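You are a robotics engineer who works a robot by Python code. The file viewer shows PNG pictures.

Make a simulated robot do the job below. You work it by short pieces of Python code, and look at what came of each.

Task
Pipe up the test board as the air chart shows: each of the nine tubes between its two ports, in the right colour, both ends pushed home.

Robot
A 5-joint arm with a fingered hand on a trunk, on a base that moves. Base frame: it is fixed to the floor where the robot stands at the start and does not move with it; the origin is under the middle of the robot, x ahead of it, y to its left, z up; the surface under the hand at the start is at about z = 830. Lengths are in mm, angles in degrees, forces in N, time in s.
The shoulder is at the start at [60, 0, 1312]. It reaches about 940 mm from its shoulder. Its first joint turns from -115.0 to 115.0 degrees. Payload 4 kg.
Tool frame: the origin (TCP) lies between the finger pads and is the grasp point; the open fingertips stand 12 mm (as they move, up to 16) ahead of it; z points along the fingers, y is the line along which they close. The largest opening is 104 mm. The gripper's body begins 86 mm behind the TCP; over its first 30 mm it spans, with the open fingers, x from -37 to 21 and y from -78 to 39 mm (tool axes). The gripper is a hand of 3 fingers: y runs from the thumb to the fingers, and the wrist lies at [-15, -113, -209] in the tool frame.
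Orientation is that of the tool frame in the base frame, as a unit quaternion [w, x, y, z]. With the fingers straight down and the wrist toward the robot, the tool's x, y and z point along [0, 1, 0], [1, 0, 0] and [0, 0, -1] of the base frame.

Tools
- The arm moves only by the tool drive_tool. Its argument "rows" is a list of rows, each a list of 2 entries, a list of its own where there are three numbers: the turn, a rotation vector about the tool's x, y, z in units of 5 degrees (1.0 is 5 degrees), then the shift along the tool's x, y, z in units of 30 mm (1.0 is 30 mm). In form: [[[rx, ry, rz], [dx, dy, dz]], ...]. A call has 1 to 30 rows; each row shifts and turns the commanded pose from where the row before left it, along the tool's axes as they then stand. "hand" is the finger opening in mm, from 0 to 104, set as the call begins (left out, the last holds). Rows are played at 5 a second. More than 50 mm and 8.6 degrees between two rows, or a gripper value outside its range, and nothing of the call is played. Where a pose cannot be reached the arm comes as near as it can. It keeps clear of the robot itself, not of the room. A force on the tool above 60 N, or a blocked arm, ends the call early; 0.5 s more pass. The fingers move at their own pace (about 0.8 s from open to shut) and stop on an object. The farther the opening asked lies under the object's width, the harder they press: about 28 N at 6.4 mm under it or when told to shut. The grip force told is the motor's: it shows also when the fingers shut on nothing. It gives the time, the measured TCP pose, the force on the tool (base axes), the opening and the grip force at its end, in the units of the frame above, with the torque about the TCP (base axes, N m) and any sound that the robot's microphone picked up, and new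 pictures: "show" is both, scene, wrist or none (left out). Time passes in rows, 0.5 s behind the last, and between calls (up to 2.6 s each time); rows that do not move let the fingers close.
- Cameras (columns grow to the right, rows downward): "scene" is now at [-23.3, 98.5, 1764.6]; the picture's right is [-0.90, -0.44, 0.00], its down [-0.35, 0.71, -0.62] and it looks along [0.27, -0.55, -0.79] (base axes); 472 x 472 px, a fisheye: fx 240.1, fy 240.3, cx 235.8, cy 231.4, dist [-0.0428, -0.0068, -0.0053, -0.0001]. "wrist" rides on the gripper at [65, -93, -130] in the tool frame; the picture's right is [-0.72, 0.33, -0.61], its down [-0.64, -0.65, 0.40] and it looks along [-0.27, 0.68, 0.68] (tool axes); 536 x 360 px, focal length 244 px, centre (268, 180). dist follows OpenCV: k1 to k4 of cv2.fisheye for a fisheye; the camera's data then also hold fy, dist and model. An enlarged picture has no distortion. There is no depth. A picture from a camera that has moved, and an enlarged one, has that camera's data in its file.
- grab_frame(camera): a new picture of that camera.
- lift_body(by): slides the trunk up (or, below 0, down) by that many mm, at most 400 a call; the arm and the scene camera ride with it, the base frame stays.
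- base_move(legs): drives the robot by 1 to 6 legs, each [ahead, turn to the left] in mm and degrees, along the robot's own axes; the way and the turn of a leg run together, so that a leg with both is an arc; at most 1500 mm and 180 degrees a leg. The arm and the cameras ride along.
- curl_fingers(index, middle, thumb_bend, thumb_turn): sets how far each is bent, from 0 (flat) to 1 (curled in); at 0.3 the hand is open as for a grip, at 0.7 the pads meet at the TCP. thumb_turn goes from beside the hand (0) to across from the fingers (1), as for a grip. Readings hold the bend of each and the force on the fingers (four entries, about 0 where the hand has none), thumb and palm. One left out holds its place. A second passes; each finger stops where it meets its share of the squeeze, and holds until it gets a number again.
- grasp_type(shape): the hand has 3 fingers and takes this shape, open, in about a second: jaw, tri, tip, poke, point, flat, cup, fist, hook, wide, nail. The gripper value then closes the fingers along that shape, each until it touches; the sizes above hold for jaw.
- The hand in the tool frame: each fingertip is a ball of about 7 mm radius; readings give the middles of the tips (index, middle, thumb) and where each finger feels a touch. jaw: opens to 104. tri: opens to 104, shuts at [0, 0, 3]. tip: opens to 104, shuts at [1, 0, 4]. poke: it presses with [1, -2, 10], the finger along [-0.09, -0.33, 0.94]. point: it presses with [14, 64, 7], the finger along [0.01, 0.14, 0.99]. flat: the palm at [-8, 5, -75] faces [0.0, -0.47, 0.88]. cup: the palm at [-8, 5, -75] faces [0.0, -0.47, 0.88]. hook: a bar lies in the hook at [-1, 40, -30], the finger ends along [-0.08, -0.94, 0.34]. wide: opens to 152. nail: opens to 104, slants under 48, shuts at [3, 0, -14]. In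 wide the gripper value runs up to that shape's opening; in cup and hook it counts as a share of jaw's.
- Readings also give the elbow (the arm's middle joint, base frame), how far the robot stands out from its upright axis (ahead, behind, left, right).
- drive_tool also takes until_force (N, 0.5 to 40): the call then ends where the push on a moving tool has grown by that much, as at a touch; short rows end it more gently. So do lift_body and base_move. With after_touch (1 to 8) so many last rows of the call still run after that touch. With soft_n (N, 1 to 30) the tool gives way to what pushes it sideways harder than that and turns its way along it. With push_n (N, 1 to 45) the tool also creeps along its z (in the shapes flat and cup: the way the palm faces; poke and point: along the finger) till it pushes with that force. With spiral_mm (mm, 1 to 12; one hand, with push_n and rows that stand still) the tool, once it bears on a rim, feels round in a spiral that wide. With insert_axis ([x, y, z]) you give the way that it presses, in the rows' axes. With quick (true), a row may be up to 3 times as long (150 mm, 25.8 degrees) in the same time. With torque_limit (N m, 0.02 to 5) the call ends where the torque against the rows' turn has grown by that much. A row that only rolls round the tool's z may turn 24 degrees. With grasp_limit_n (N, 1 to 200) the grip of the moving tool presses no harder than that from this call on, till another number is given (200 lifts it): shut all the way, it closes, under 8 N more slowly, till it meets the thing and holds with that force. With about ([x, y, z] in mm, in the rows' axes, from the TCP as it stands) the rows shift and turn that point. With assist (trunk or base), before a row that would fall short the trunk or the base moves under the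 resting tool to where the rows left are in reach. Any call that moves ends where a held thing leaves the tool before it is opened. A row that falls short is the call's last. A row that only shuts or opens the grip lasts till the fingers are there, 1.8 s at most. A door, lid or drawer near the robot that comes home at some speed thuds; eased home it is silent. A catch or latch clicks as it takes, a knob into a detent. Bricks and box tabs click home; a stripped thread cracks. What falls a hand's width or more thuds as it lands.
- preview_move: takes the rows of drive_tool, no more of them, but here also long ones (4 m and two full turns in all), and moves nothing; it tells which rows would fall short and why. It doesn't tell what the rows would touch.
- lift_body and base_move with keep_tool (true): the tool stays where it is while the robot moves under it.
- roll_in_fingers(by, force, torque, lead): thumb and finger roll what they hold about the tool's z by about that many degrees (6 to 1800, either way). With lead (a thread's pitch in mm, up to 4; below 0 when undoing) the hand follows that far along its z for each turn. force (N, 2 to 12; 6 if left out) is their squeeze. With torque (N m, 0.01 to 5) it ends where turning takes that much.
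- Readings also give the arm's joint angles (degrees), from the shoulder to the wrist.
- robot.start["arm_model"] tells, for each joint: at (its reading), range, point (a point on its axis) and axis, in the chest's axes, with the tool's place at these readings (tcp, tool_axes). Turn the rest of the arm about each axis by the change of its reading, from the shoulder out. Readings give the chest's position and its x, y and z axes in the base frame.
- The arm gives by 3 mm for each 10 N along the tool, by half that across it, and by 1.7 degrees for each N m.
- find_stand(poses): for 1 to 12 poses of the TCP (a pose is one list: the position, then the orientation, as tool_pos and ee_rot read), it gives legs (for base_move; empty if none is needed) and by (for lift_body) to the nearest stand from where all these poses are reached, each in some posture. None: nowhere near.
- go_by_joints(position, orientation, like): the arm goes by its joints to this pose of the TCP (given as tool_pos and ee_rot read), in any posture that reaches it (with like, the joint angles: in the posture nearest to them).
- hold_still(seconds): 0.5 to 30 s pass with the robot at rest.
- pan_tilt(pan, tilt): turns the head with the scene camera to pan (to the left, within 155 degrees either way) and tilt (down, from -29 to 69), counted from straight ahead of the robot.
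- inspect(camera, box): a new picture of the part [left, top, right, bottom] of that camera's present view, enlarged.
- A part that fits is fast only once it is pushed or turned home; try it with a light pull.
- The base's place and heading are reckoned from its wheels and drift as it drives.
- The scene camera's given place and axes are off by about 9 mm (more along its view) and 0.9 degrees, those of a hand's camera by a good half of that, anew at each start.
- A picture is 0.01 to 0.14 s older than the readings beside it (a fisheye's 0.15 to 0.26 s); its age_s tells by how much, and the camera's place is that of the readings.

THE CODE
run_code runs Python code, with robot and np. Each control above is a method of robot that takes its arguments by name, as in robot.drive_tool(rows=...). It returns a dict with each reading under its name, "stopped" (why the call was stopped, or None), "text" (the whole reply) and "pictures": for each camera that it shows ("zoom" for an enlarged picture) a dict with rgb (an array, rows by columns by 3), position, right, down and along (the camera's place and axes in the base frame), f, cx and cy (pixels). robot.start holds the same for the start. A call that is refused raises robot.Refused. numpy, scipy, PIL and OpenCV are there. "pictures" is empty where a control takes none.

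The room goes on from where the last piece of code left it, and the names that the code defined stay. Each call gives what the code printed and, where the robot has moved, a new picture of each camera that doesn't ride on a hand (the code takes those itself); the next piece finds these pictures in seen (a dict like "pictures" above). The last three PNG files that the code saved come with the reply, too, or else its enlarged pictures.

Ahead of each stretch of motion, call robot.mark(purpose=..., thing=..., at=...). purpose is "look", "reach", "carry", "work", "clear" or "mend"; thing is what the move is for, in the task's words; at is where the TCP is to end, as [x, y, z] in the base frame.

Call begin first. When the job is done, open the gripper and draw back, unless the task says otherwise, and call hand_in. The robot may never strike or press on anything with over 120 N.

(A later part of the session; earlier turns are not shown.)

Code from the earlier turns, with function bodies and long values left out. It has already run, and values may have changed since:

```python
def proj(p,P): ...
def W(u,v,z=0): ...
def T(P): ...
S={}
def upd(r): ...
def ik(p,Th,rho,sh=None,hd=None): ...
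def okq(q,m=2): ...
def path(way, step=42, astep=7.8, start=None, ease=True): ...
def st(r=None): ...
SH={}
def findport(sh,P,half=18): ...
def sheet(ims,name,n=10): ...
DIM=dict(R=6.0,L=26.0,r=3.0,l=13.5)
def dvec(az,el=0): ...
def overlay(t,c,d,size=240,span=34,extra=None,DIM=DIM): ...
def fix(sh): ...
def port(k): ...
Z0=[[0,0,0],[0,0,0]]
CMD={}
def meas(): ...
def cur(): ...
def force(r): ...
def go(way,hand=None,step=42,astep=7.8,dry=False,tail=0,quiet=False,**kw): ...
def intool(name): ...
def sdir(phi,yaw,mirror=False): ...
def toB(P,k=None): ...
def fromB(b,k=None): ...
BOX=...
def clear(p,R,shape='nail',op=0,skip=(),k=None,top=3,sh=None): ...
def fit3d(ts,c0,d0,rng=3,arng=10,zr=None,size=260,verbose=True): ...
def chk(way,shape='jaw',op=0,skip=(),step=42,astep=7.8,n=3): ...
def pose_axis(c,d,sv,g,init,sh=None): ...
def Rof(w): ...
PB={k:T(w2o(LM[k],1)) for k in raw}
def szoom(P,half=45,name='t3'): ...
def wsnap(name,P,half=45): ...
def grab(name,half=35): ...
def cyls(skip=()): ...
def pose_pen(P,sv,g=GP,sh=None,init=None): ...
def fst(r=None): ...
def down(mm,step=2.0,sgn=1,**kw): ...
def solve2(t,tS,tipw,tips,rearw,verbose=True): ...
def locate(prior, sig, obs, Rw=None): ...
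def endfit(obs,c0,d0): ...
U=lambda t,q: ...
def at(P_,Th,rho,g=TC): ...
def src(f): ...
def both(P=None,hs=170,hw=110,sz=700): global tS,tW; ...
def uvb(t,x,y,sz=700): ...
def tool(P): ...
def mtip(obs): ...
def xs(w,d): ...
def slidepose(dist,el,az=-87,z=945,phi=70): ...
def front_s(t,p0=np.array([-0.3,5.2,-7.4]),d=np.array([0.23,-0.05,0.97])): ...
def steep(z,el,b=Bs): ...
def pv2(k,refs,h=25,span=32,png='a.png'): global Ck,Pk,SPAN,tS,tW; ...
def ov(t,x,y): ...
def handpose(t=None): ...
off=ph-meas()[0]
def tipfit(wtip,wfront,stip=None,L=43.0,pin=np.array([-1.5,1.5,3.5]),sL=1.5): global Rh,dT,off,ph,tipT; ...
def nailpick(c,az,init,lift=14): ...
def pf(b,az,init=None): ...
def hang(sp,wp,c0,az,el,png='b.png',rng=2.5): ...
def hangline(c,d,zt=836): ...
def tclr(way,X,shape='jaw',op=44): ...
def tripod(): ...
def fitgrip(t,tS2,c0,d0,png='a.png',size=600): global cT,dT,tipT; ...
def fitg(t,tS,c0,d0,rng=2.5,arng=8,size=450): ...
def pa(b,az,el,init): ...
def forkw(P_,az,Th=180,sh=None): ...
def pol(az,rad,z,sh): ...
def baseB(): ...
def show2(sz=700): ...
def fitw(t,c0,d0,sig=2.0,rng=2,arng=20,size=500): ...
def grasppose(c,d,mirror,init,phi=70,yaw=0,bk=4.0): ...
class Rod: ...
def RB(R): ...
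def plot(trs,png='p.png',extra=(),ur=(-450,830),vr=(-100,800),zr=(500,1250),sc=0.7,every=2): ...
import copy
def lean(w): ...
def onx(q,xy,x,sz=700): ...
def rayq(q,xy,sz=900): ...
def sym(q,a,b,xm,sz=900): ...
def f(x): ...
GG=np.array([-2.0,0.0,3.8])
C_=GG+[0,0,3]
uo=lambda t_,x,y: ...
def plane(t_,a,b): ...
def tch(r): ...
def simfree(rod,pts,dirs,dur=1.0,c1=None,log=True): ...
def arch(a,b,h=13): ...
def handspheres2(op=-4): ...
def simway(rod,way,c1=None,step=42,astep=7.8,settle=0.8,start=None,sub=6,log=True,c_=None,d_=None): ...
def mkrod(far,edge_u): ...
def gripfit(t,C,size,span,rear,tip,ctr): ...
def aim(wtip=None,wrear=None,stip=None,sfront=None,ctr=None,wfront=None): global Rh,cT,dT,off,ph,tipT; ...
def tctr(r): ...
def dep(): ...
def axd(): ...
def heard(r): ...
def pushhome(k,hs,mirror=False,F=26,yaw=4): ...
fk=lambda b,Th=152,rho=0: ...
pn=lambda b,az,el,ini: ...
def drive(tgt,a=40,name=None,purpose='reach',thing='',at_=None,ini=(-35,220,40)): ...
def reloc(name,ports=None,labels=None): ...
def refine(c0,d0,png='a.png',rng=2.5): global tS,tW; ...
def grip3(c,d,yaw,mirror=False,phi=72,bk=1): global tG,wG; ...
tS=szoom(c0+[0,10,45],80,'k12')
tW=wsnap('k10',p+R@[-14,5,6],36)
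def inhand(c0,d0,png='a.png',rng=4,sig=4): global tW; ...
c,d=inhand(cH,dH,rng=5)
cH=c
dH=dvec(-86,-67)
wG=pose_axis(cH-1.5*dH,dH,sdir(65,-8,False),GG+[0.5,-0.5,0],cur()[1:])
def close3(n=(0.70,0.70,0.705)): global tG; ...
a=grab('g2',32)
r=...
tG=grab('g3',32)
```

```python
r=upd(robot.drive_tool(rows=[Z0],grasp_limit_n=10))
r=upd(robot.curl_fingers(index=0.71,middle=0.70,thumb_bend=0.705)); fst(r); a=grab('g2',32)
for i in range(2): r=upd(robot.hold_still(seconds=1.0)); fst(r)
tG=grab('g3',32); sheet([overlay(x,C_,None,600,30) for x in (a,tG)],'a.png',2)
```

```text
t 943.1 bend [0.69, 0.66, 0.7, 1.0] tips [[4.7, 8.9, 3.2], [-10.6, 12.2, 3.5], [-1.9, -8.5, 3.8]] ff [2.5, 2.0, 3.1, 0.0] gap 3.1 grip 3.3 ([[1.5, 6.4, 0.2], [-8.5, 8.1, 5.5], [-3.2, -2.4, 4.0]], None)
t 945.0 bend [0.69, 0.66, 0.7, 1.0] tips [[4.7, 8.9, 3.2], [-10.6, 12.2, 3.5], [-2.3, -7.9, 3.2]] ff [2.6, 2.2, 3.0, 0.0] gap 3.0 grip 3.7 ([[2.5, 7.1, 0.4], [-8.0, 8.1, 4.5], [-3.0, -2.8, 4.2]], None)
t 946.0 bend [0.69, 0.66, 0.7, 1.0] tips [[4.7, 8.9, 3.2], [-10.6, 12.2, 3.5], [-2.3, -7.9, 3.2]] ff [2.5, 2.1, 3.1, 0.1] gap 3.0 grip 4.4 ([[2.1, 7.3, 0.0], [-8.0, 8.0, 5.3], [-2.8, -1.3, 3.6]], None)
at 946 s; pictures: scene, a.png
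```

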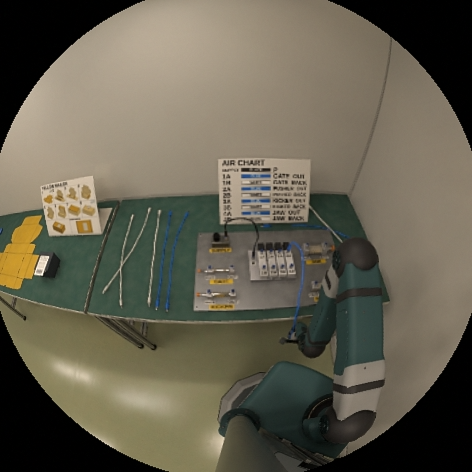

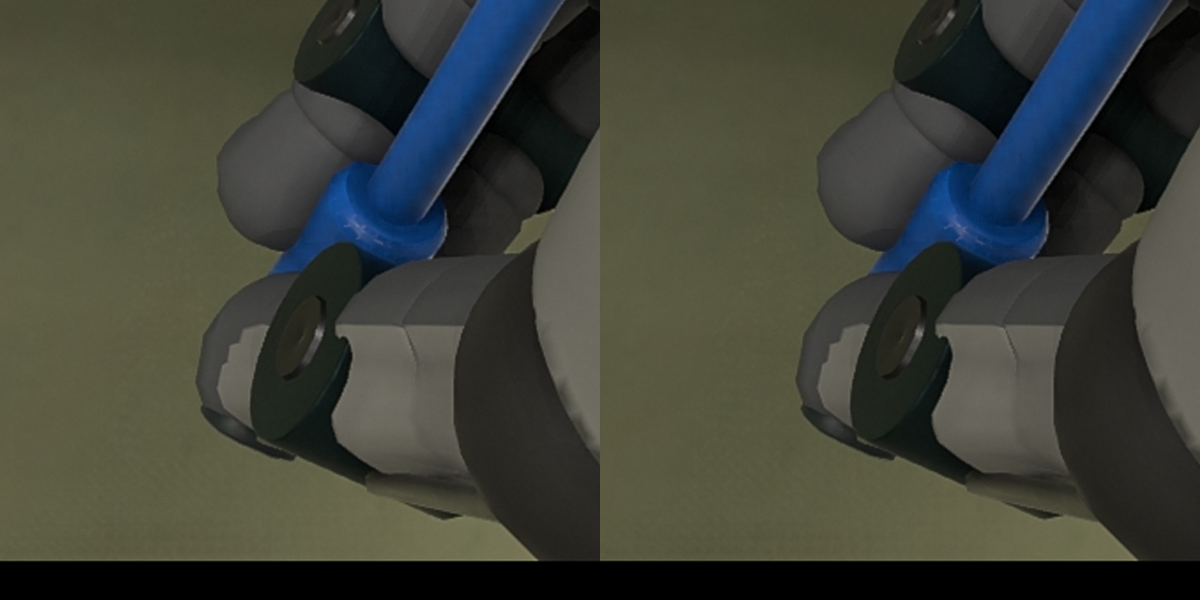

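```python
CTR=tctr(r); print(CTR.round(1)); CTR=np.array([-3.2,3.3,3.0]); dT=np.array([-0.38,0.05,0.92])
c,d,sc,im=fitw(tG,CTR+[-0.7,0,1.5],dT,sig=1,rng=1.5,arng=8,size=500); print(c.round(1),d.round(2),sc); sheet([im],'a.png',1)
cT,dT=gripfit(tG,C_,600,30,(397,204),None,CTR); tipT=cT+26*dT
def mkrod2(k,pts):
    p,R=meas(); c=toB(p+R@cT); d=RB(R)@dT; B_=np.array(PB[k])+[0,0,13]
    r_=Rod([c,c-d*60]+list(pts)+[B_+[0,0,40],B_],Lg=110,me=30,N=32)
    for i in range(50): r_.step(c,d,B_,np.array([0,0,-1.]),h=0.05,it=3,damp=10)
    return r_,B_
rod0,B_=mkrod2('4A',[(378,205,838),(405,300,865),(420,420,930)])
wI=pose_pen(port('JO')+[0,0,18],dT,tipT,init=(135,30)); print(np.round(wI[1:]),ik(*wI).round())
way=[(fromB([385,125,860]),155,28),(fromB([450,240,985]),150,28),(fromB([480,400,985]),wI[1]+3,wI[2]),(wI[0]+W(5,-8,18),wI[1],wI[2]),wI]
chk(way); r_=copy.deepcopy(rod0); tr=simway(r_,way,c1=B_,log=2); plot(tr)
```

```text
[-3.  5.  3.]
[-3.5  8.6  0.9] [-0.4   0.52  0.76] 1.014688844422787
c [-3.2  3.3  3. ] d [-0.31 -0.07  0.95] tip [-11.2   1.5  27.7] along 0.0 cost 0.0
[136.  26.] [-29.  50.  94.  -8.  26.]
16 rows; least [(19.5, 'palm-table', 0), (33.4, 'index-table', 1), (36.7, 'middle-JO', 15)] IK bad [2, 3, 4, 5] q end [-29.  50.  94.  -8.  26.]
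2 [372. 132. 782.] [154.  27.] end [368. 466. 913.] [ 95. -89.] pull(x,y) [3. 5.] []
4 [385. 125. 862.] [155.  28.] end [368. 466. 913.] [119. -89.] pull(x,y) [1. 7.] []
6 [408. 158. 931.] [154.  28.] end [368. 466. 913.] [161. -89.] pull(x,y) [1. 8.] [[18.0, 18.0, -56.0], [21.0, 23.0, -64.0]]
8 [439. 215. 979.] [151.  28.] end [368. 466. 913.] [-149.  -89.] pull(x,y) [0. 7.] [[18.0, 18.0, -55.0], [20.0, 21.0, -59.0]]
10 [467. 290. 985.] [147.  27.] end [368. 466. 913.] [-115.  -89.] pull(x,y) [0. 7.] [[18.0, 19.0, -55.0], [20.0, 21.0, -59.0]]
12 [481. 370. 985.] [141.  26.] end [368. 466. 913.] [-84. -89.] pull(x,y) [-0.  8.] [[18.0, 20.0, -55.0]]
14 [470. 449. 977.] [137.  26.] end [368. 466. 913.] [-53. -88.] pull(x,y) [-0. 11.] [[17.0, 19.0, -50.0]]
16 [453. 491. 942.] [136.  26.] end [368. 466. 913.] [-22. -88.] pull(x,y) [ 6. 15.] []
18 [453. 491. 942.] [136.  26.] end [368. 466. 913.] [-33. -88.] pull(x,y) [ 3. 16.] [[19.0, 22.0, -48.0]]
20 [453. 491. 942.] [136.  26.] end [368. 466. 913.] [-25. -88.] pull(x,y) [ 4. 15.] []
at 946 s; pictures: a.png, p.png
```

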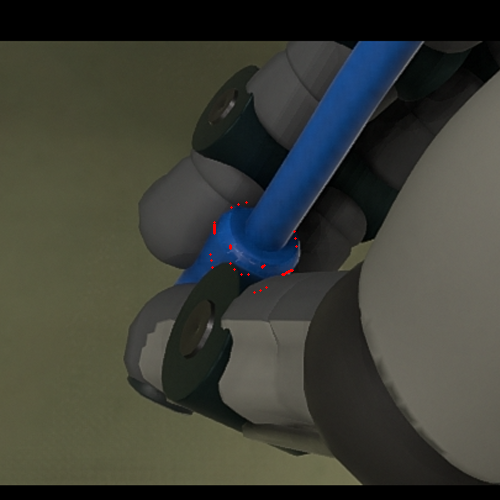

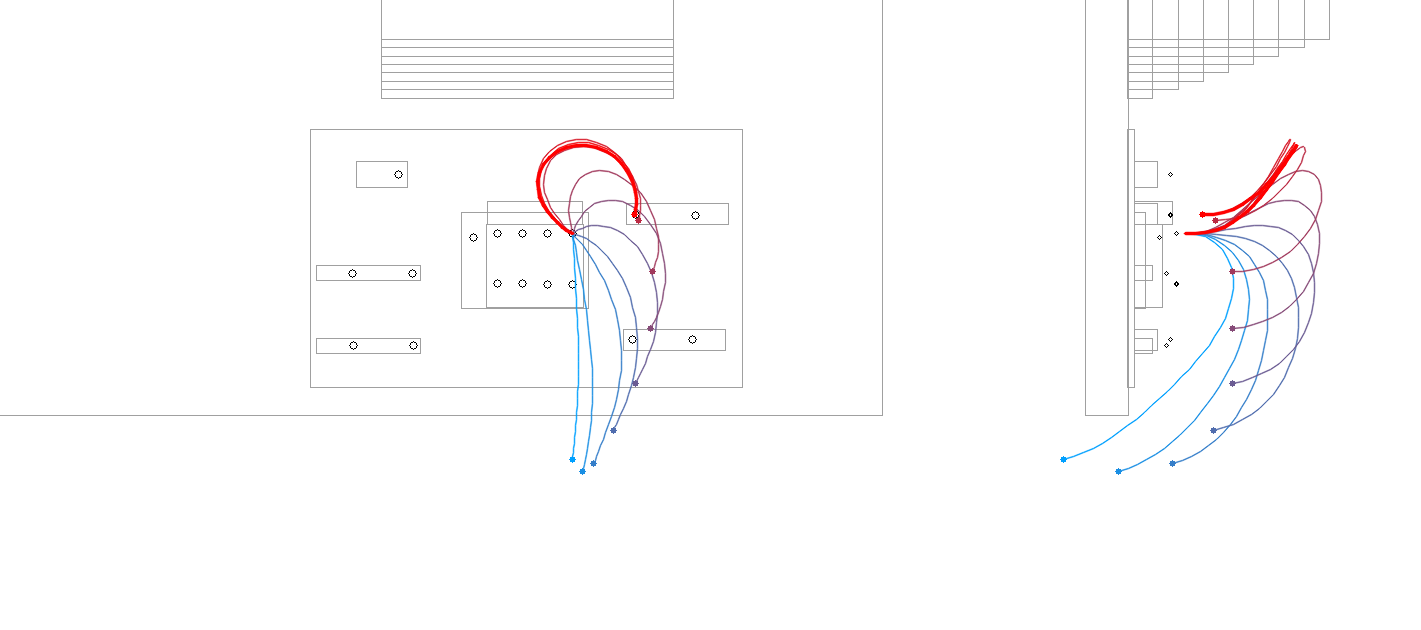

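```python
for way in ([(fromB([430,135,790]),158,28),(fromB([490,160,900]),162,28),(fromB([490,270,985]),152,28),(fromB([480,410,985]),wI[1]+3,wI[2]),(wI[0]+W(5,-8,18),wI[1],wI[2]),wI],):
    chk(way)
Z,_=path(way,40,7,start=np.r_[cur()[0],cur()[1:]]); ok=all(okq(ik(z[:3],z[3],z[4]),1) for z in Z); print([ik(z[:3],z[3],z[4]).round().tolist() for z in Z[:8]])
if ok:
    robot.mark(purpose='carry',thing='blue tube end to JAW OUT',at=[float(x) for x in wI[0]])
    r=go(way,step=40,astep=7); fst(r)
    pv2('JO',['JB','4B','3A','PO'],h=25,span=40)
```

```text
16 rows; least [(18.3, 'palm-table', 0), (28.2, 'palm-table', 1), (31.8, 'index-table', 2)] IK bad [] q end [-29.  50.  94.  -8.  26.]
[[-31.0, 67.0, 135.0, -48.0, 26.0], [-26.0, 62.0, 138.0, -44.0, 27.0], [-21.0, 55.0, 140.0, -37.0, 28.0], [-18.0, 47.0, 140.0, -28.0, 28.0], [-16.0, 40.0, 140.0, -19.0, 28.0], [-14.0, 33.0, 139.0, -11.0, 28.0], [-13.0, 28.0, 138.0, -4.0, 28.0], [-14.0, 24.0, 135.0, -0.0, 28.0]]
t 950.0 uvz [491.9 472.5 940.6] Th 135.8 rho 26.0 off -0.07 F [-0.7  0.5 -0.6] gap 0.0 grip 2.6 sh [ 353. -184. 1201.] hd 46.3 q [-29.3  49.8  93.8  -8.   26. ] None
  err [-0.2  1.2 -0.1] 0.18 deg ff [1.3 1.  0.  0.  2.4 0. ] [[3.7, 3.9, -2.3], [-8.3, 8.6, 4.3], [-0.9, -0.4, 4.0]]
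t 950.0 bend [0.71, 0.65, 0.7, 1.0] tips [[6.4, 4.6, 3.3], [-11.0, 13.8, 3.1], [-0.8, -7.4, 2.8]] ff [1.3, 1.0, 2.4, 0.0] gap 0.0 grip 2.6 ([[3.7, 3.9, -2.3], [-8.3, 8.6, 4.3], [-0.9, -0.4, 4.0]], None)
p1 []
p2 [[-0.8, 0.0]]
at 950 s; pictures: scene, a.png
```

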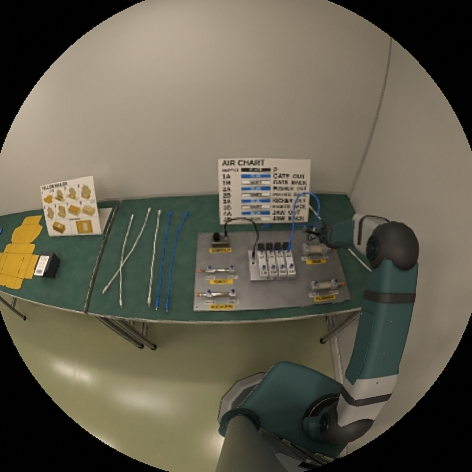

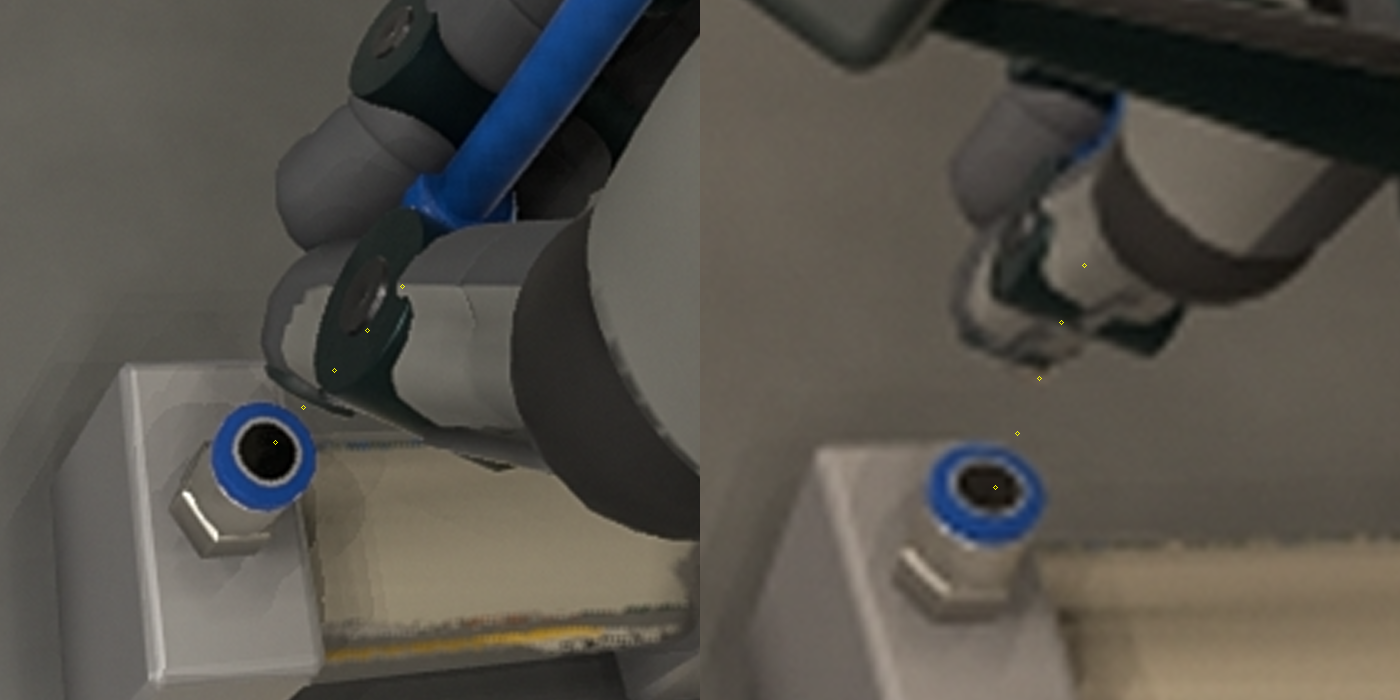

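```python
pv2('JO',['JO'],h=25,span=40)
cT=np.array([-3,4.2,3.5]); dT=np.array([-0.33,0.12,0.94]); dT/=np.linalg.norm(dT); CTR=np.array([-3,4.3,3.0])
aim(wrear=(467,200))
w=pose_pen(Pk-off+[0,0,11],dT,tipT,init=cur()[1:]); print(np.round(w[1:]),clear(w[0],Rof(w),'jaw',0,skip=('JO',)))
r=go([w],step=8,astep=4); fst(r)
pv2('JO',['JO'],h=18,span=32)
```

```text
p1 [[-1.2, -1.0]]
p2 [[-1.6, 0.1]]
cT [-3.1  4.3  3.4] dT [-0.24  0.13  0.96] tip-port [ 2.5  8.4 19.2] lean [ 0.07  0.2  -0.98] off [0.5 0.9 1. ] cost 0.0
[148.  27.] [('middle-jaw', 46.3), ('thumb-4At', 62.2), ('thumb-4A', 62.8)]
t 951.4 uvz [490.8 469.9 935.6] Th 148.0 rho 27.4 off -0.09 F [-0.7  0.6 -0.1] gap 0.0 grip 2.3 sh [ 353. -184. 1201.] hd 46.3 q [-29.3  52.2  84.3  11.5  27.3] None
  err [-0.8 -1.   0.8] 0.13 deg ff [1.2 0.9 0.1 0.  2.4 0. ] [[4.0, 4.3, -1.4], [-8.3, 9.0, 4.0], [-0.8, -0.5, 3.1]]
t 951.4 bend [0.71, 0.65, 0.7, 1.0] tips [[6.4, 4.6, 3.3], [-11.0, 13.8, 3.1], [-0.8, -7.4, 2.8]] ff [1.2, 0.9, 2.4, 0.0] gap 0.0 grip 2.3 ([[4.0, 4.3, -1.4], [-8.3, 9.0, 4.0], [-0.8, -0.5, 3.1]], None)
p1 []
p2 [[-1.6, 0.2]]
at 951 s; pictures: scene, b.png, a.png
```

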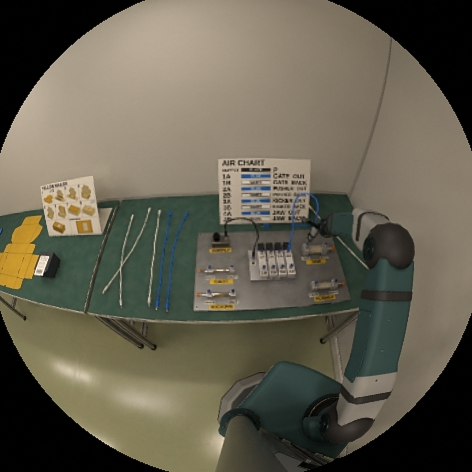

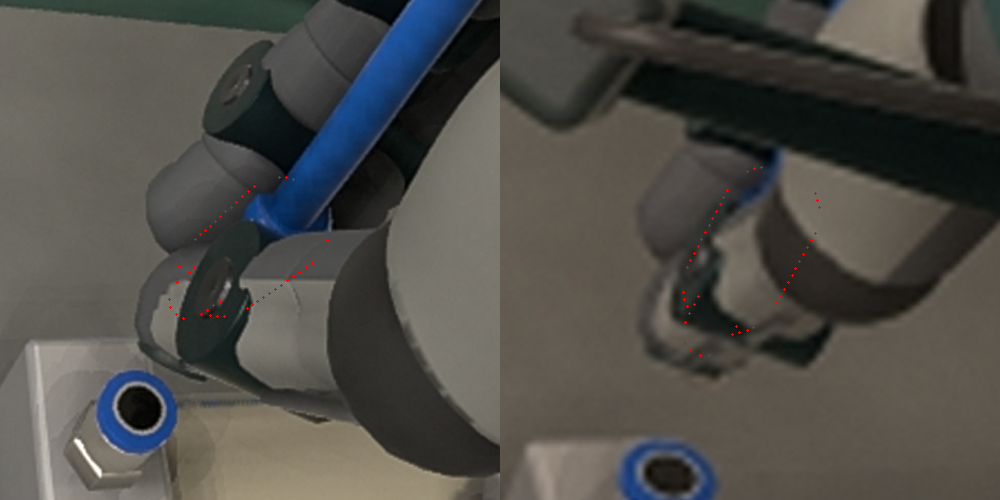

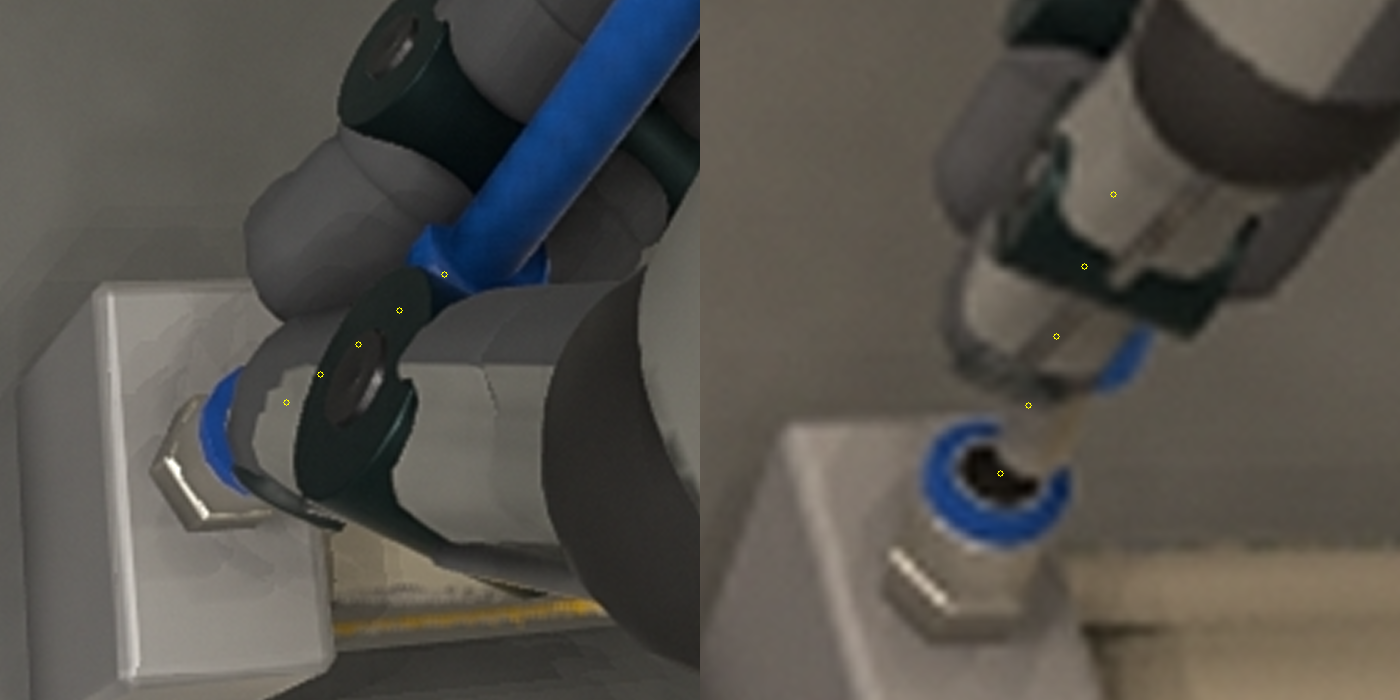

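```python
LASTD={'p1':W(-1.2,-1.0),'p2':W(-1.6,0.2)}
def refd(name,keys,half=8):
    sh=fix(SH[name]); D=[]
    for k in keys:
        try: q=findport(sh,port(k),half)
        except Exception as e: q=None
        if q is not None and 3.5<q[1]<5 and np.linalg.norm(q[0]-port(k))<4: D.append(q[0]-port(k))
    t=sh['tiles'][-1]
    if D: LASTD[name]=np.median(D,0)
    t['position']=t['position']-LASTD[name]
    print(name,[T(x)[:2].round(1).tolist() for x in D]); return t
uvw=ov(tW,485,252); uvs=ov(tS,1035,445); tW=refd('p1',[]); tS=refd('p2',[])
def o2v(t,uv): 
    c_=proj(t,Ck); k=t['f']/np.linalg.norm(Ck-t['position']); sc=700/(2*SPAN*k); return tuple((np.array(uv)-c_)*sc+350)
aim(wrear=o2v(tW,uvw),stip=o2v(tS,uvs))
```

```text
p1 []
p2 []
cT [-3.4  4.3  3.2] dT [-0.29  0.02  0.96] tip-port [-0.9 -4.5 10.4] lean [-0.04 -0.12 -0.99] off [ 1.1  0.7 -0.7] cost 0.3
at 951 s; pictures: b.png
```

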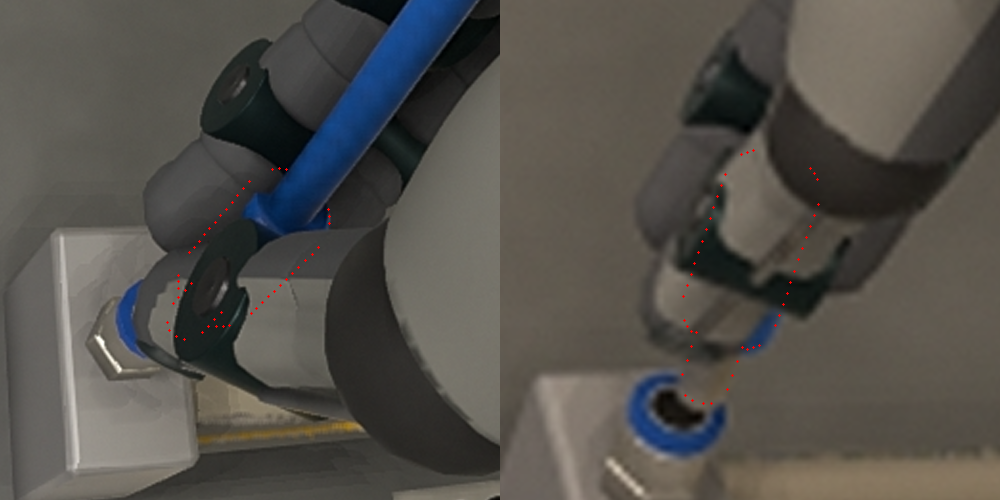

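```python
w=pose_pen(Pk-off+[0,0,5],dT,tipT,init=cur()[1:]); print(np.round(w[1:]))
r=go([w],step=6,astep=3); fst(r); pv2('JO',['JB'],h=10,span=22,png='b.png')
robot.mark(purpose='work',thing='blue tube into JAW OUT',at=[float(x) for x in S['p']-[0,0,18]])
r=down(10,1.25,until_force=1.5); print(dep(),T(force(r)).round(1),r['stopped']); fst(r)
pv2('JO',['JB'],h=8,span=22)
```

```text
[141.  27.]
t 952.5 uvz [490.2 469.6 930.3] Th 140.8 rho 27.3 off -0.07 F [-0.9 -0.4  0. ] gap 0.0 grip 2.3 sh [ 353. -184. 1201.] hd 46.3 q [-29.3  51.3  90.4  -1.   27.2] None
  err [ 0.  -0.5  0.8] 0.32 deg ff [1.4 1.  0.  0.  2.3 0. ] [[4.0, 3.6, -2.3], [-8.3, 8.9, 3.8], [-0.6, -0.6, 3.4]]
t 952.5 bend [0.71, 0.65, 0.7, 1.0] tips [[6.4, 4.6, 3.3], [-11.0, 13.8, 3.1], [-0.8, -7.4, 2.8]] ff [1.4, 1.0, 2.3, 0.0] gap 0.0 grip 2.3 ([[4.0, 3.6, -2.3], [-8.3, 8.9, 3.8], [-0.6, -0.6, 3.4]], None)
p1 []
p2 []
[-0.2 -0.5  2.1] [-0.4  0.1  0. ] stopped in row 5: the force on the tool changed by as much as was asked; the commanded pose now lies on the row's line, as far along as the tool got
t 954.0 bend [0.71, 0.66, 0.68, 1.0] tips [[6.2, 6.0, 3.4], [-11.0, 13.8, 3.1], [-1.2, -9.1, 3.1]] ff [0.5, 0.5, 0.2, 0.0] gap 1.5 grip 0.8 ([[2.3, 7.4, 0.2], [-8.2, 9.4, 3.0], None], "stopped in row 5: the force on the tool changed by as much as was asked; the commanded pose now lies on the row's line, as far along as the tool got")
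p1 []
p2 []
at 955 s; pictures: scene, b.png, a.png
```

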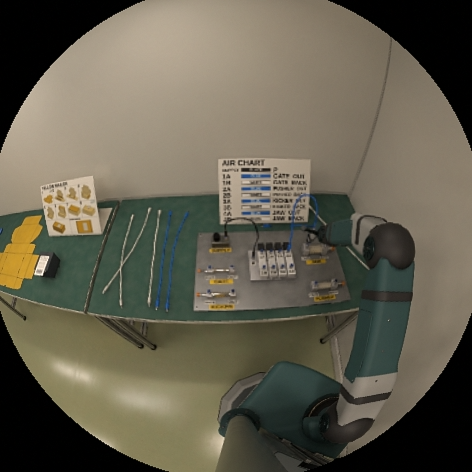

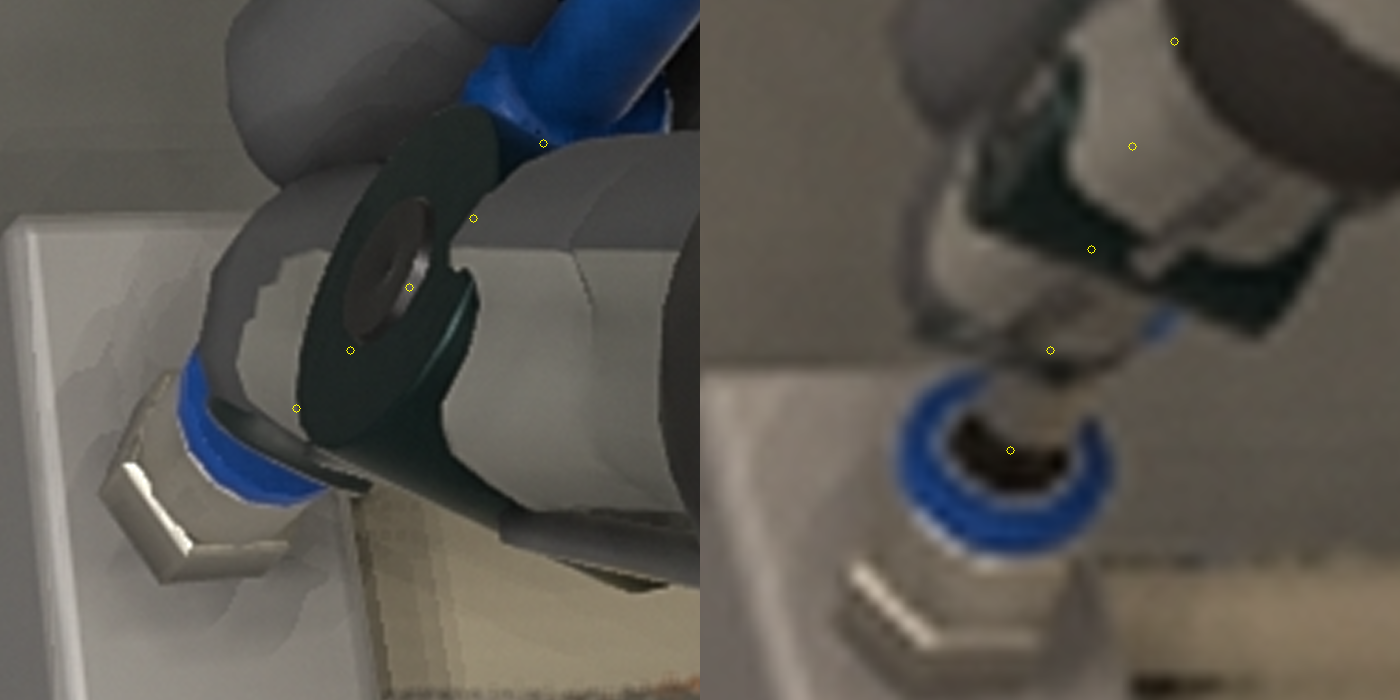

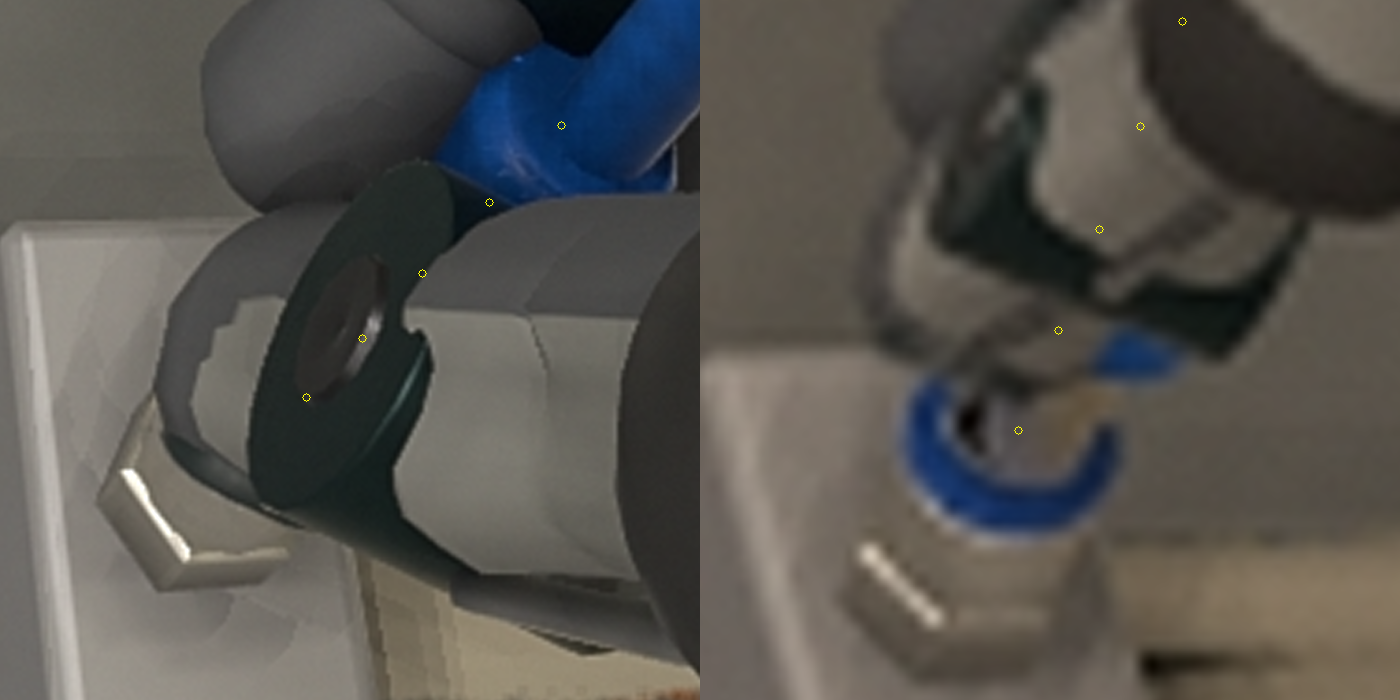

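```python
r=upd(robot.drive_tool(rows=[Z0],grasp_limit_n=16))
r=upd(robot.curl_fingers(index=0.71,middle=0.69,thumb_bend=0.705)); fst(r)
p0,th0,rh0=cur()
r=go([(p0+W(-1.2,0.3,-1),th0,rh0),(p0+W(-1.2,0.3,-9),th0,rh0)],step=1.5,until_force=3,quiet=True); print(dep(),T(force(r)).round(1),r['stopped']); fst(r)
pv2('JO',['JB'],h=10,span=24)
```

```text
t 957.4 bend [0.71, 0.68, 0.7, 1.0] tips [[5.5, 5.3, 2.7], [-12.6, 8.8, 5.2], [1.0, -5.9, 3.5]] ff [0.0, 3.3, 4.2, 0.0] gap 0.0 grip 3.7 ([None, [-11.2, 6.8, 4.9], [-2.3, -1.4, 2.6]], None)
[-1.2 -0.6  1. ] [-0.3  0.7  0.1] stopped in row 3: the held thing left the tool; the commanded pose is now the measured one
t 958.7 bend [0.71, 0.69, 0.7, 1.0] tips [[6.3, 4.9, 1.1], [-11.2, 8.4, 5.0], [-0.7, -7.8, 3.3]] ff [0.0, 0.0, 0.1, 0.0] gap 0.0 grip 0.0 ('', 'stopped in row 3: the held thing left the tool; the commanded pose is now the measured one')
p1 []
p2 []
at 959 s; pictures: scene, a.png
```

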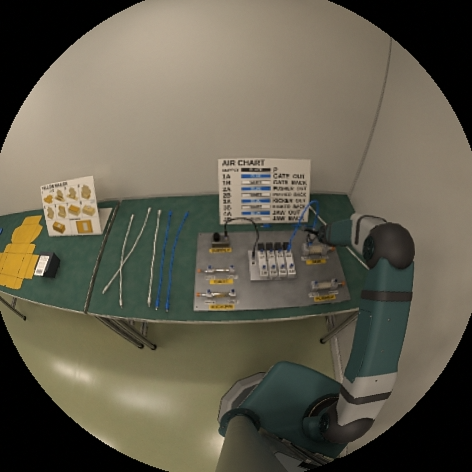

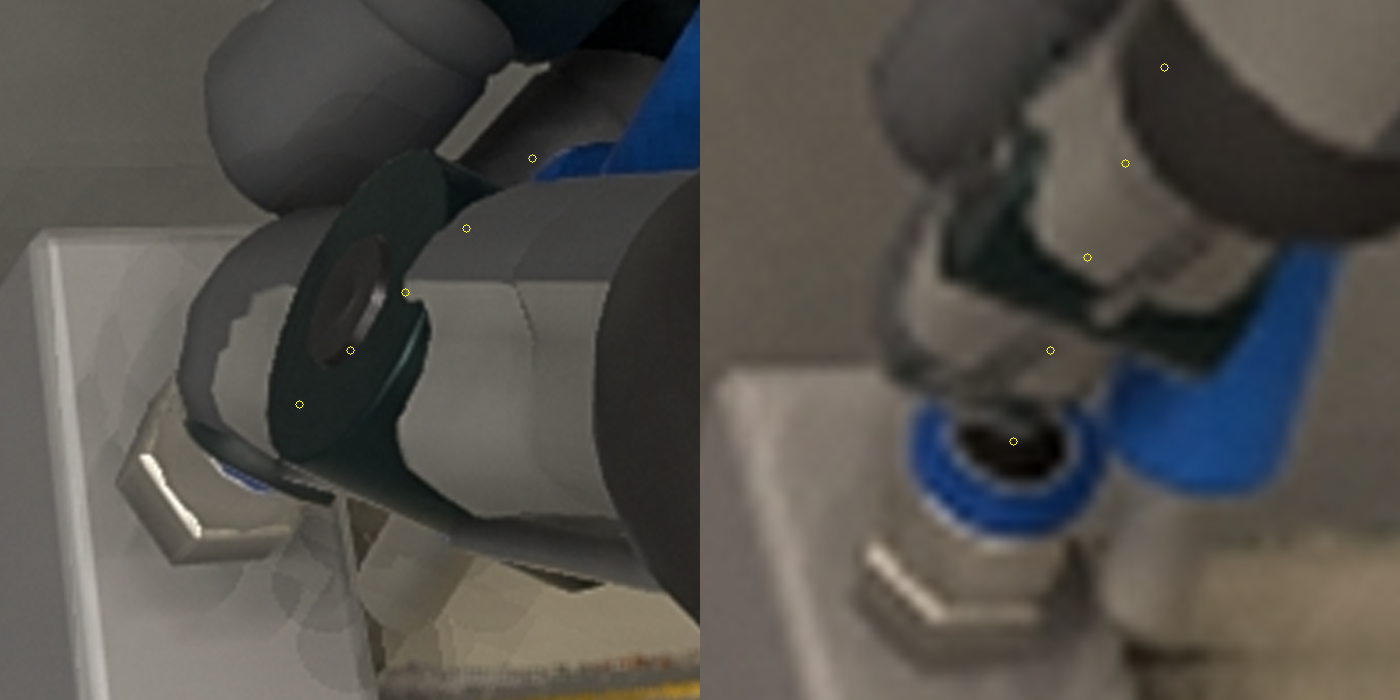

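```python
st(); fst()
both(S['p'],70,60)
print(CMD['p'],T(CMD['p']),meas()[1].round(2))
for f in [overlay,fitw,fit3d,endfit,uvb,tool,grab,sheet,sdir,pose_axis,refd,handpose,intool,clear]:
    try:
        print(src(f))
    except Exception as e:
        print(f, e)
```

```text
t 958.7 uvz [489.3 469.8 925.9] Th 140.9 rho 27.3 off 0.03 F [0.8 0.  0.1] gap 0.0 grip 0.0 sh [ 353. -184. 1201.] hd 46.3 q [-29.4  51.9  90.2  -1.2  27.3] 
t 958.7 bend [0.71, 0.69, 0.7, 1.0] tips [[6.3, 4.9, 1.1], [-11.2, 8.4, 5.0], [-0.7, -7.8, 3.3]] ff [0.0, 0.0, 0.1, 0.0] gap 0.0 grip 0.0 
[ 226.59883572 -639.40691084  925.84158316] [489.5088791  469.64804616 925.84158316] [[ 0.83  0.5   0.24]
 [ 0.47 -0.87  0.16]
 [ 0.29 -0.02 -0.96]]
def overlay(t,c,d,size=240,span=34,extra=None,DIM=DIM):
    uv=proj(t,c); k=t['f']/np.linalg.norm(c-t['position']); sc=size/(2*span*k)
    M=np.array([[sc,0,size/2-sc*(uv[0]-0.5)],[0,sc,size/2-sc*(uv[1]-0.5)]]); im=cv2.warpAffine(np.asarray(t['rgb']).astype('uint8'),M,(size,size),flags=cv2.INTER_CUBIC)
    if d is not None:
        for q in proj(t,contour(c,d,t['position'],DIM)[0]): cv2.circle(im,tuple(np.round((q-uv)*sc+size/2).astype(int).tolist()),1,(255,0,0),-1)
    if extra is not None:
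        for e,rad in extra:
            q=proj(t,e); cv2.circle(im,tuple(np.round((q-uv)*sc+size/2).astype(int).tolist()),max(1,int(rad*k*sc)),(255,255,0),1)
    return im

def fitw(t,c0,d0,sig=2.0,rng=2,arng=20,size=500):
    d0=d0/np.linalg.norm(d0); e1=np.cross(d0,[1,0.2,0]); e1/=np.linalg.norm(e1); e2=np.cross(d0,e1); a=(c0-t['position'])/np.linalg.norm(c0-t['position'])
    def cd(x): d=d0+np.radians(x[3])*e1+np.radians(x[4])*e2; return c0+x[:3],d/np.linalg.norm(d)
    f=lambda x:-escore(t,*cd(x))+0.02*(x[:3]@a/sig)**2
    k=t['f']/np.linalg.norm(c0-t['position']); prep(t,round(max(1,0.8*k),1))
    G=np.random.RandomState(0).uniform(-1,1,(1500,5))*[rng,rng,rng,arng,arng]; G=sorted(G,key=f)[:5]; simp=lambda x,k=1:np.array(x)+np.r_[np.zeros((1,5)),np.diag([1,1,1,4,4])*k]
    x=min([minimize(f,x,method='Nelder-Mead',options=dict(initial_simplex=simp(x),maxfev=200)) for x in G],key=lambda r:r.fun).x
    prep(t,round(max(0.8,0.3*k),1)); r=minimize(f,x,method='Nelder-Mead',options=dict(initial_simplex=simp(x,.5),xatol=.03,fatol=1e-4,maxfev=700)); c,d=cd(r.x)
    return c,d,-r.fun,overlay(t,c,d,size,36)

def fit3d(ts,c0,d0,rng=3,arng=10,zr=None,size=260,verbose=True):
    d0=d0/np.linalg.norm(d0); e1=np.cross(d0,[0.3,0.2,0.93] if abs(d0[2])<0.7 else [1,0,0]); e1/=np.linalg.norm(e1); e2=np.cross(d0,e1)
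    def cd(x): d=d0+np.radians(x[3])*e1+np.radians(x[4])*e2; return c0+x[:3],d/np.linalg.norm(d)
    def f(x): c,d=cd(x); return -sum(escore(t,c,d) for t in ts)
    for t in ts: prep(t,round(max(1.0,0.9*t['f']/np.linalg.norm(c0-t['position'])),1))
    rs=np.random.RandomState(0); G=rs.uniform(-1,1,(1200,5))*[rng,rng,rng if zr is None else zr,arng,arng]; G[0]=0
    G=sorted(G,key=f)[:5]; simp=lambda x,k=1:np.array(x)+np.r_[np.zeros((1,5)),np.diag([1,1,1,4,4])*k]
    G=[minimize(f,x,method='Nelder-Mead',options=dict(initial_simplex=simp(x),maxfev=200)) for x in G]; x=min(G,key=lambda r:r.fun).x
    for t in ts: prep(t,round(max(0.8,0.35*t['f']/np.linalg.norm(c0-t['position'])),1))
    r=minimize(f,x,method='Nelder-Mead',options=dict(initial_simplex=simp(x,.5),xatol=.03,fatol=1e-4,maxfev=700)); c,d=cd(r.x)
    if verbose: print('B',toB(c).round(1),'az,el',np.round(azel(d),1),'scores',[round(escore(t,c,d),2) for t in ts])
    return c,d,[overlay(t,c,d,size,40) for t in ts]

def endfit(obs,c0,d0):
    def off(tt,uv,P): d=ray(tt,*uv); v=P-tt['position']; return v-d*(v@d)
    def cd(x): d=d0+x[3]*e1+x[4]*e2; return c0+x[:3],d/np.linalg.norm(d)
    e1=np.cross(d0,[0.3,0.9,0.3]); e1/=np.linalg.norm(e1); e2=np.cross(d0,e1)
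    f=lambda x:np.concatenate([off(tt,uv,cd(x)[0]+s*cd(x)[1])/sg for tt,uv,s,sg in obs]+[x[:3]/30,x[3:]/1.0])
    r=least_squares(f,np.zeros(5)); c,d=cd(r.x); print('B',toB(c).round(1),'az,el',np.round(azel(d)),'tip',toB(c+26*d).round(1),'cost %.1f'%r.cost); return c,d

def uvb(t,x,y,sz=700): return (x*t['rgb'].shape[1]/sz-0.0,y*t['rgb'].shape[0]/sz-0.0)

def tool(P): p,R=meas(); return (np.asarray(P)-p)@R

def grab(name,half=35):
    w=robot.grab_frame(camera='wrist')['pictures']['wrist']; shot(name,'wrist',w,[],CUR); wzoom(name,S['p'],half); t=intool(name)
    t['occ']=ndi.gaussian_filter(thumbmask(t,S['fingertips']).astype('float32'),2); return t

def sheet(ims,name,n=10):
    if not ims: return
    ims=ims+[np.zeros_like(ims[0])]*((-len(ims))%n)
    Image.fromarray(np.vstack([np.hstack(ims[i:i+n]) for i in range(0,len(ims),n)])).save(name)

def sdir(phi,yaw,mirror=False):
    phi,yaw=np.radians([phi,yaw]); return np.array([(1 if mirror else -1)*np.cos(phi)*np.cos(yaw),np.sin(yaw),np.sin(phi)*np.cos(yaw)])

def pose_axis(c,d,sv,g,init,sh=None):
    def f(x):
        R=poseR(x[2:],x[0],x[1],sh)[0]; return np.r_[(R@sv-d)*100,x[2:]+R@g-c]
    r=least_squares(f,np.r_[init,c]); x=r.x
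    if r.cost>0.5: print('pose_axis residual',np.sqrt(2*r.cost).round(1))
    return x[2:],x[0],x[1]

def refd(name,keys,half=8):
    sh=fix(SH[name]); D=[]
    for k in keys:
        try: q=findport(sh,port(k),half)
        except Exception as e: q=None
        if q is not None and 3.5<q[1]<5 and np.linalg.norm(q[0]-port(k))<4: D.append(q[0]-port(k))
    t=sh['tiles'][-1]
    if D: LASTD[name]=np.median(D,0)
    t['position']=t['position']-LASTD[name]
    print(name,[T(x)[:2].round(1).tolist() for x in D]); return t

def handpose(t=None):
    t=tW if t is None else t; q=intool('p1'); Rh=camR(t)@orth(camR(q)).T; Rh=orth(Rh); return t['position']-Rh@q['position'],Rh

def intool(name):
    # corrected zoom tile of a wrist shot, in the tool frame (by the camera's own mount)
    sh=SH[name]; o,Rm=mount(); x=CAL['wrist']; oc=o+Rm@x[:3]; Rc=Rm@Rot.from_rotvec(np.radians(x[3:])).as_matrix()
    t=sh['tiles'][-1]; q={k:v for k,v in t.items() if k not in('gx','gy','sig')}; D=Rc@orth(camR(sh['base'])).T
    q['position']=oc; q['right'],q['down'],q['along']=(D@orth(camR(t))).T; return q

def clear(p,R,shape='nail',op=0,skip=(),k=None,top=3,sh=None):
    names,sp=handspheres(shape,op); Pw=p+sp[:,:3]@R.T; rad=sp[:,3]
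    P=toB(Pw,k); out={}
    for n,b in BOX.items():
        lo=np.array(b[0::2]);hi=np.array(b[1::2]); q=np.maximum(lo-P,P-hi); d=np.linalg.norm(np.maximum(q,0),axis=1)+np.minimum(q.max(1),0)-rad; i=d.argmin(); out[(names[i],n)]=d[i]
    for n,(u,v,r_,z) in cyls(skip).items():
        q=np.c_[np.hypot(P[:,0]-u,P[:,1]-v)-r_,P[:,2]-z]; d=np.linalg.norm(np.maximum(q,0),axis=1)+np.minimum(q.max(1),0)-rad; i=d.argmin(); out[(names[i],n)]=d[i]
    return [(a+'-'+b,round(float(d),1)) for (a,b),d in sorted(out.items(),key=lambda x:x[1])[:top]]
at 959 s; pictures: a.png
```

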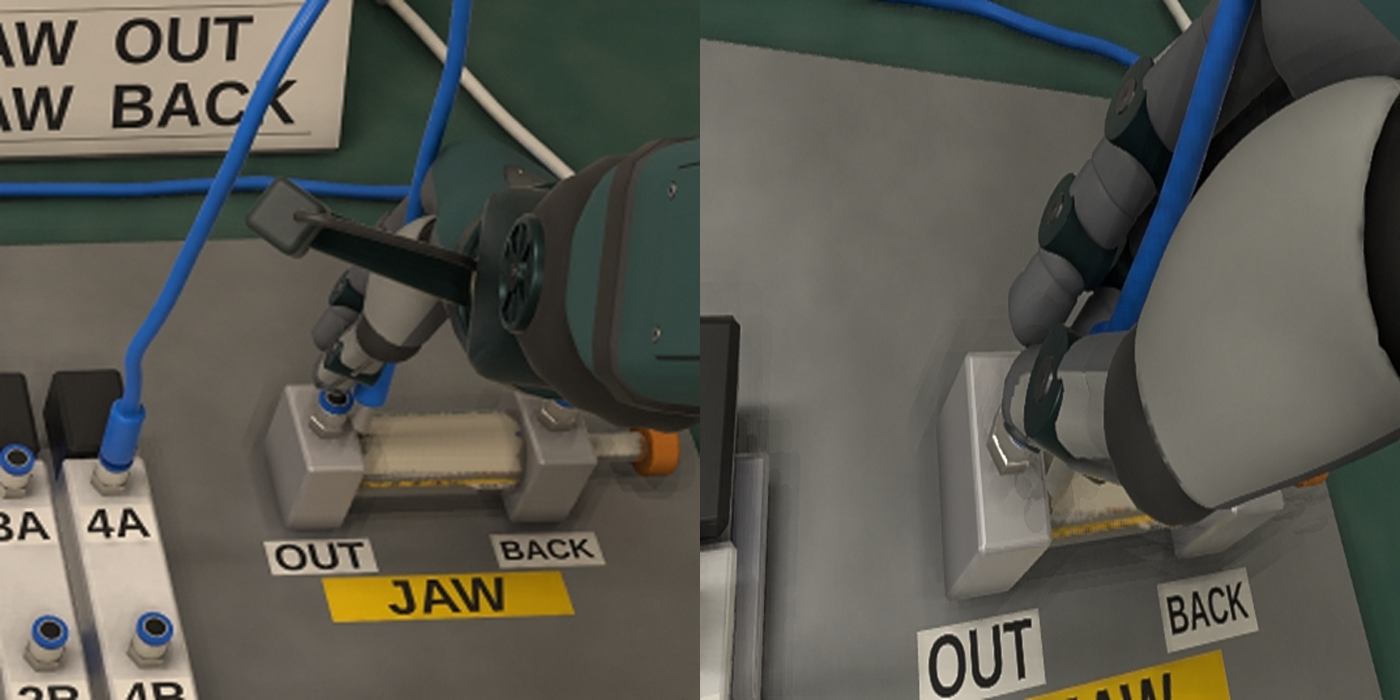

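```python
print(DIM, BOX.keys())
print({k:v for k,v in BOX.items()})
print(cyls(()))
P0=port('JO')+W(8,0,10)
tS=szoom(P0,32,'k9'); tW=wsnap('k10',P0+[0,0,15],36); show2()
print(toB(port('JO')),toB(S['p']))
print('scene cam B',toB(tS['position']),'wrist cam',toB(tW['position']))
```

```text
{'R': 6.0, 'L': 25.4, 'r': 3.0, 'l': 13.3} dict_keys(['table', 'board', 'mbase', 'valves', 'solen', 'supply', 'gate', 'kicker', 'jaw', 'pusher', 'wallR', 'wallB', 'chart0', 'chart1', 'chart2', 'chart3', 'chart4', 'chart5', 'chart6', 'chart7'])
{'table': (-470, 810, 207, 875, 770, 831.5), 'board': (-7, 610, 247, 615, 831, 841), 'mbase': (209, 390, 359, 497, 841, 857), 'valves': (245, 383, 361, 479, 841, 881), 'solen': (247, 382, 479, 512, 841, 895), 'supply': (59, 132, 532, 569, 841, 873), 'gate': (2, 151, 399, 421, 841, 867), 'kicker': (2, 151, 295, 317, 841, 867), 'jaw': (445, 590, 479, 509, 841, 874), 'pusher': (441, 586, 300, 330, 841, 874), 'wallR': (825, 900, -500, 900, 0, 2000), 'wallB': (-1000, 900, 880, 950, 0, 2000), 'chart0': (95, 512, 660, 860, 831, 867), 'chart1': (95, 512, 672, 860, 831, 903), 'chart2': (95, 512, 684, 860, 831, 939), 'chart3': (95, 512, 696, 860, 831, 975), 'chart4': (95, 512, 708, 860, 831, 1011), 'chart5': (95, 512, 720, 860, 831, 1047), 'chart6': (95, 512, 732, 860, 831, 1083), 'chart7': (95, 512, 744, 860, 831, 1119)}
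{'knob': (80, 551, 15, 907), 'SUPPLY': (np.float64(119.64840589927253), np.float64(550.7429374653013), 7, np.float64(918.359340616123)), 'SUPPLYt': (np.float64(119.64840589927253), np.float64(550.7429374653013), 3, np.float64(997.359340616123)), 'P': (np.float64(226.22591762674574), np.float64(460.47082052038763), 7, np.float64(902.6251047816845)), 'Pt': (np.float64(226.22591762674574), np.float64(460.47082052038763), 3, np.float64(981.6251047816845)), '1A': (np.float64(260.18279498475215), np.float64(466.436835838565), 7, np.float64(900.4616766308651)), '2A': (np.float64(296.20678844868354), np.float64(466.26952180111334), 7, np.float64(900.4616766308651)), '3A': (np.float64(332.1979568950872), np.float64(466.18509876927124), 7, np.float64(900.4616766308651)), '4A': (np.float64(368.1279587663848), np.float64(466.06935638638294), 7, np.float64(926.4616766308651)), '4At': (np.float64(368.1279587663848), np.float64(466.06935638638294), 3, np.float64(1005.4616766308651)), '1B': (np.float64(260.0135082886805), np.float64(394.4692193374102), 7, np.float64(900.4616766308651)), '2B': (np.float64(296.01291926755056), np.float64(394.3673999171394), 7, np.float64(900.4616766308651)), '3B': (np.float64(332.02484920759076), np.float64(394.22239900739726), 7, np.float64(900.4616766308651)), '4B': (np.float64(367.921922185733), np.float64(394.1013431337265), 7, np.float64(900.4616766308651)), 'GB': (np.float64(54.167226714299524), np.float64(409.3496590098468), 7, np.float64(885.9885096839778)), 'GO': (np.float64(139.86554986060764), np.float64(409.383635262755), 7, np.float64(885.9885096839778)), 'KB': (np.float64(54.40392233930009), np.float64(306.2719796124731), 7, np.float64(885.9885096839778)), 'KO': (np.float64(140.12579759242777), np.float64(306.00071729602854), 7, np.float64(885.9885096839778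)), 'JO': (np.float64(457.53957317656887), np.float64(493.2764827568965), 7, np.float64(892.8258563184377)), 'JB': (np.float64(542.956065502313), np.float64(492.67482614352167), 7, np.float64(892.8258563184377)), 'PO': (np.float64(453.06975189896343), np.float64(314.5325429775788), 7, np.float64(892.8258563184377)), 'PB': (np.float64(538.737182260153), np.float64(314.3713124044815), 7, np.float64(892.8258563184377))}
[456.93507263 493.26637546 894.01832442] [450.43461617 489.77714659 925.9       ]
scene cam B [ 133.0756666   -68.97256404 1668.06518249] wrist cam [ 383.43201321  432.74173204 1064.62463369]
at 959 s; pictures: a.png
```

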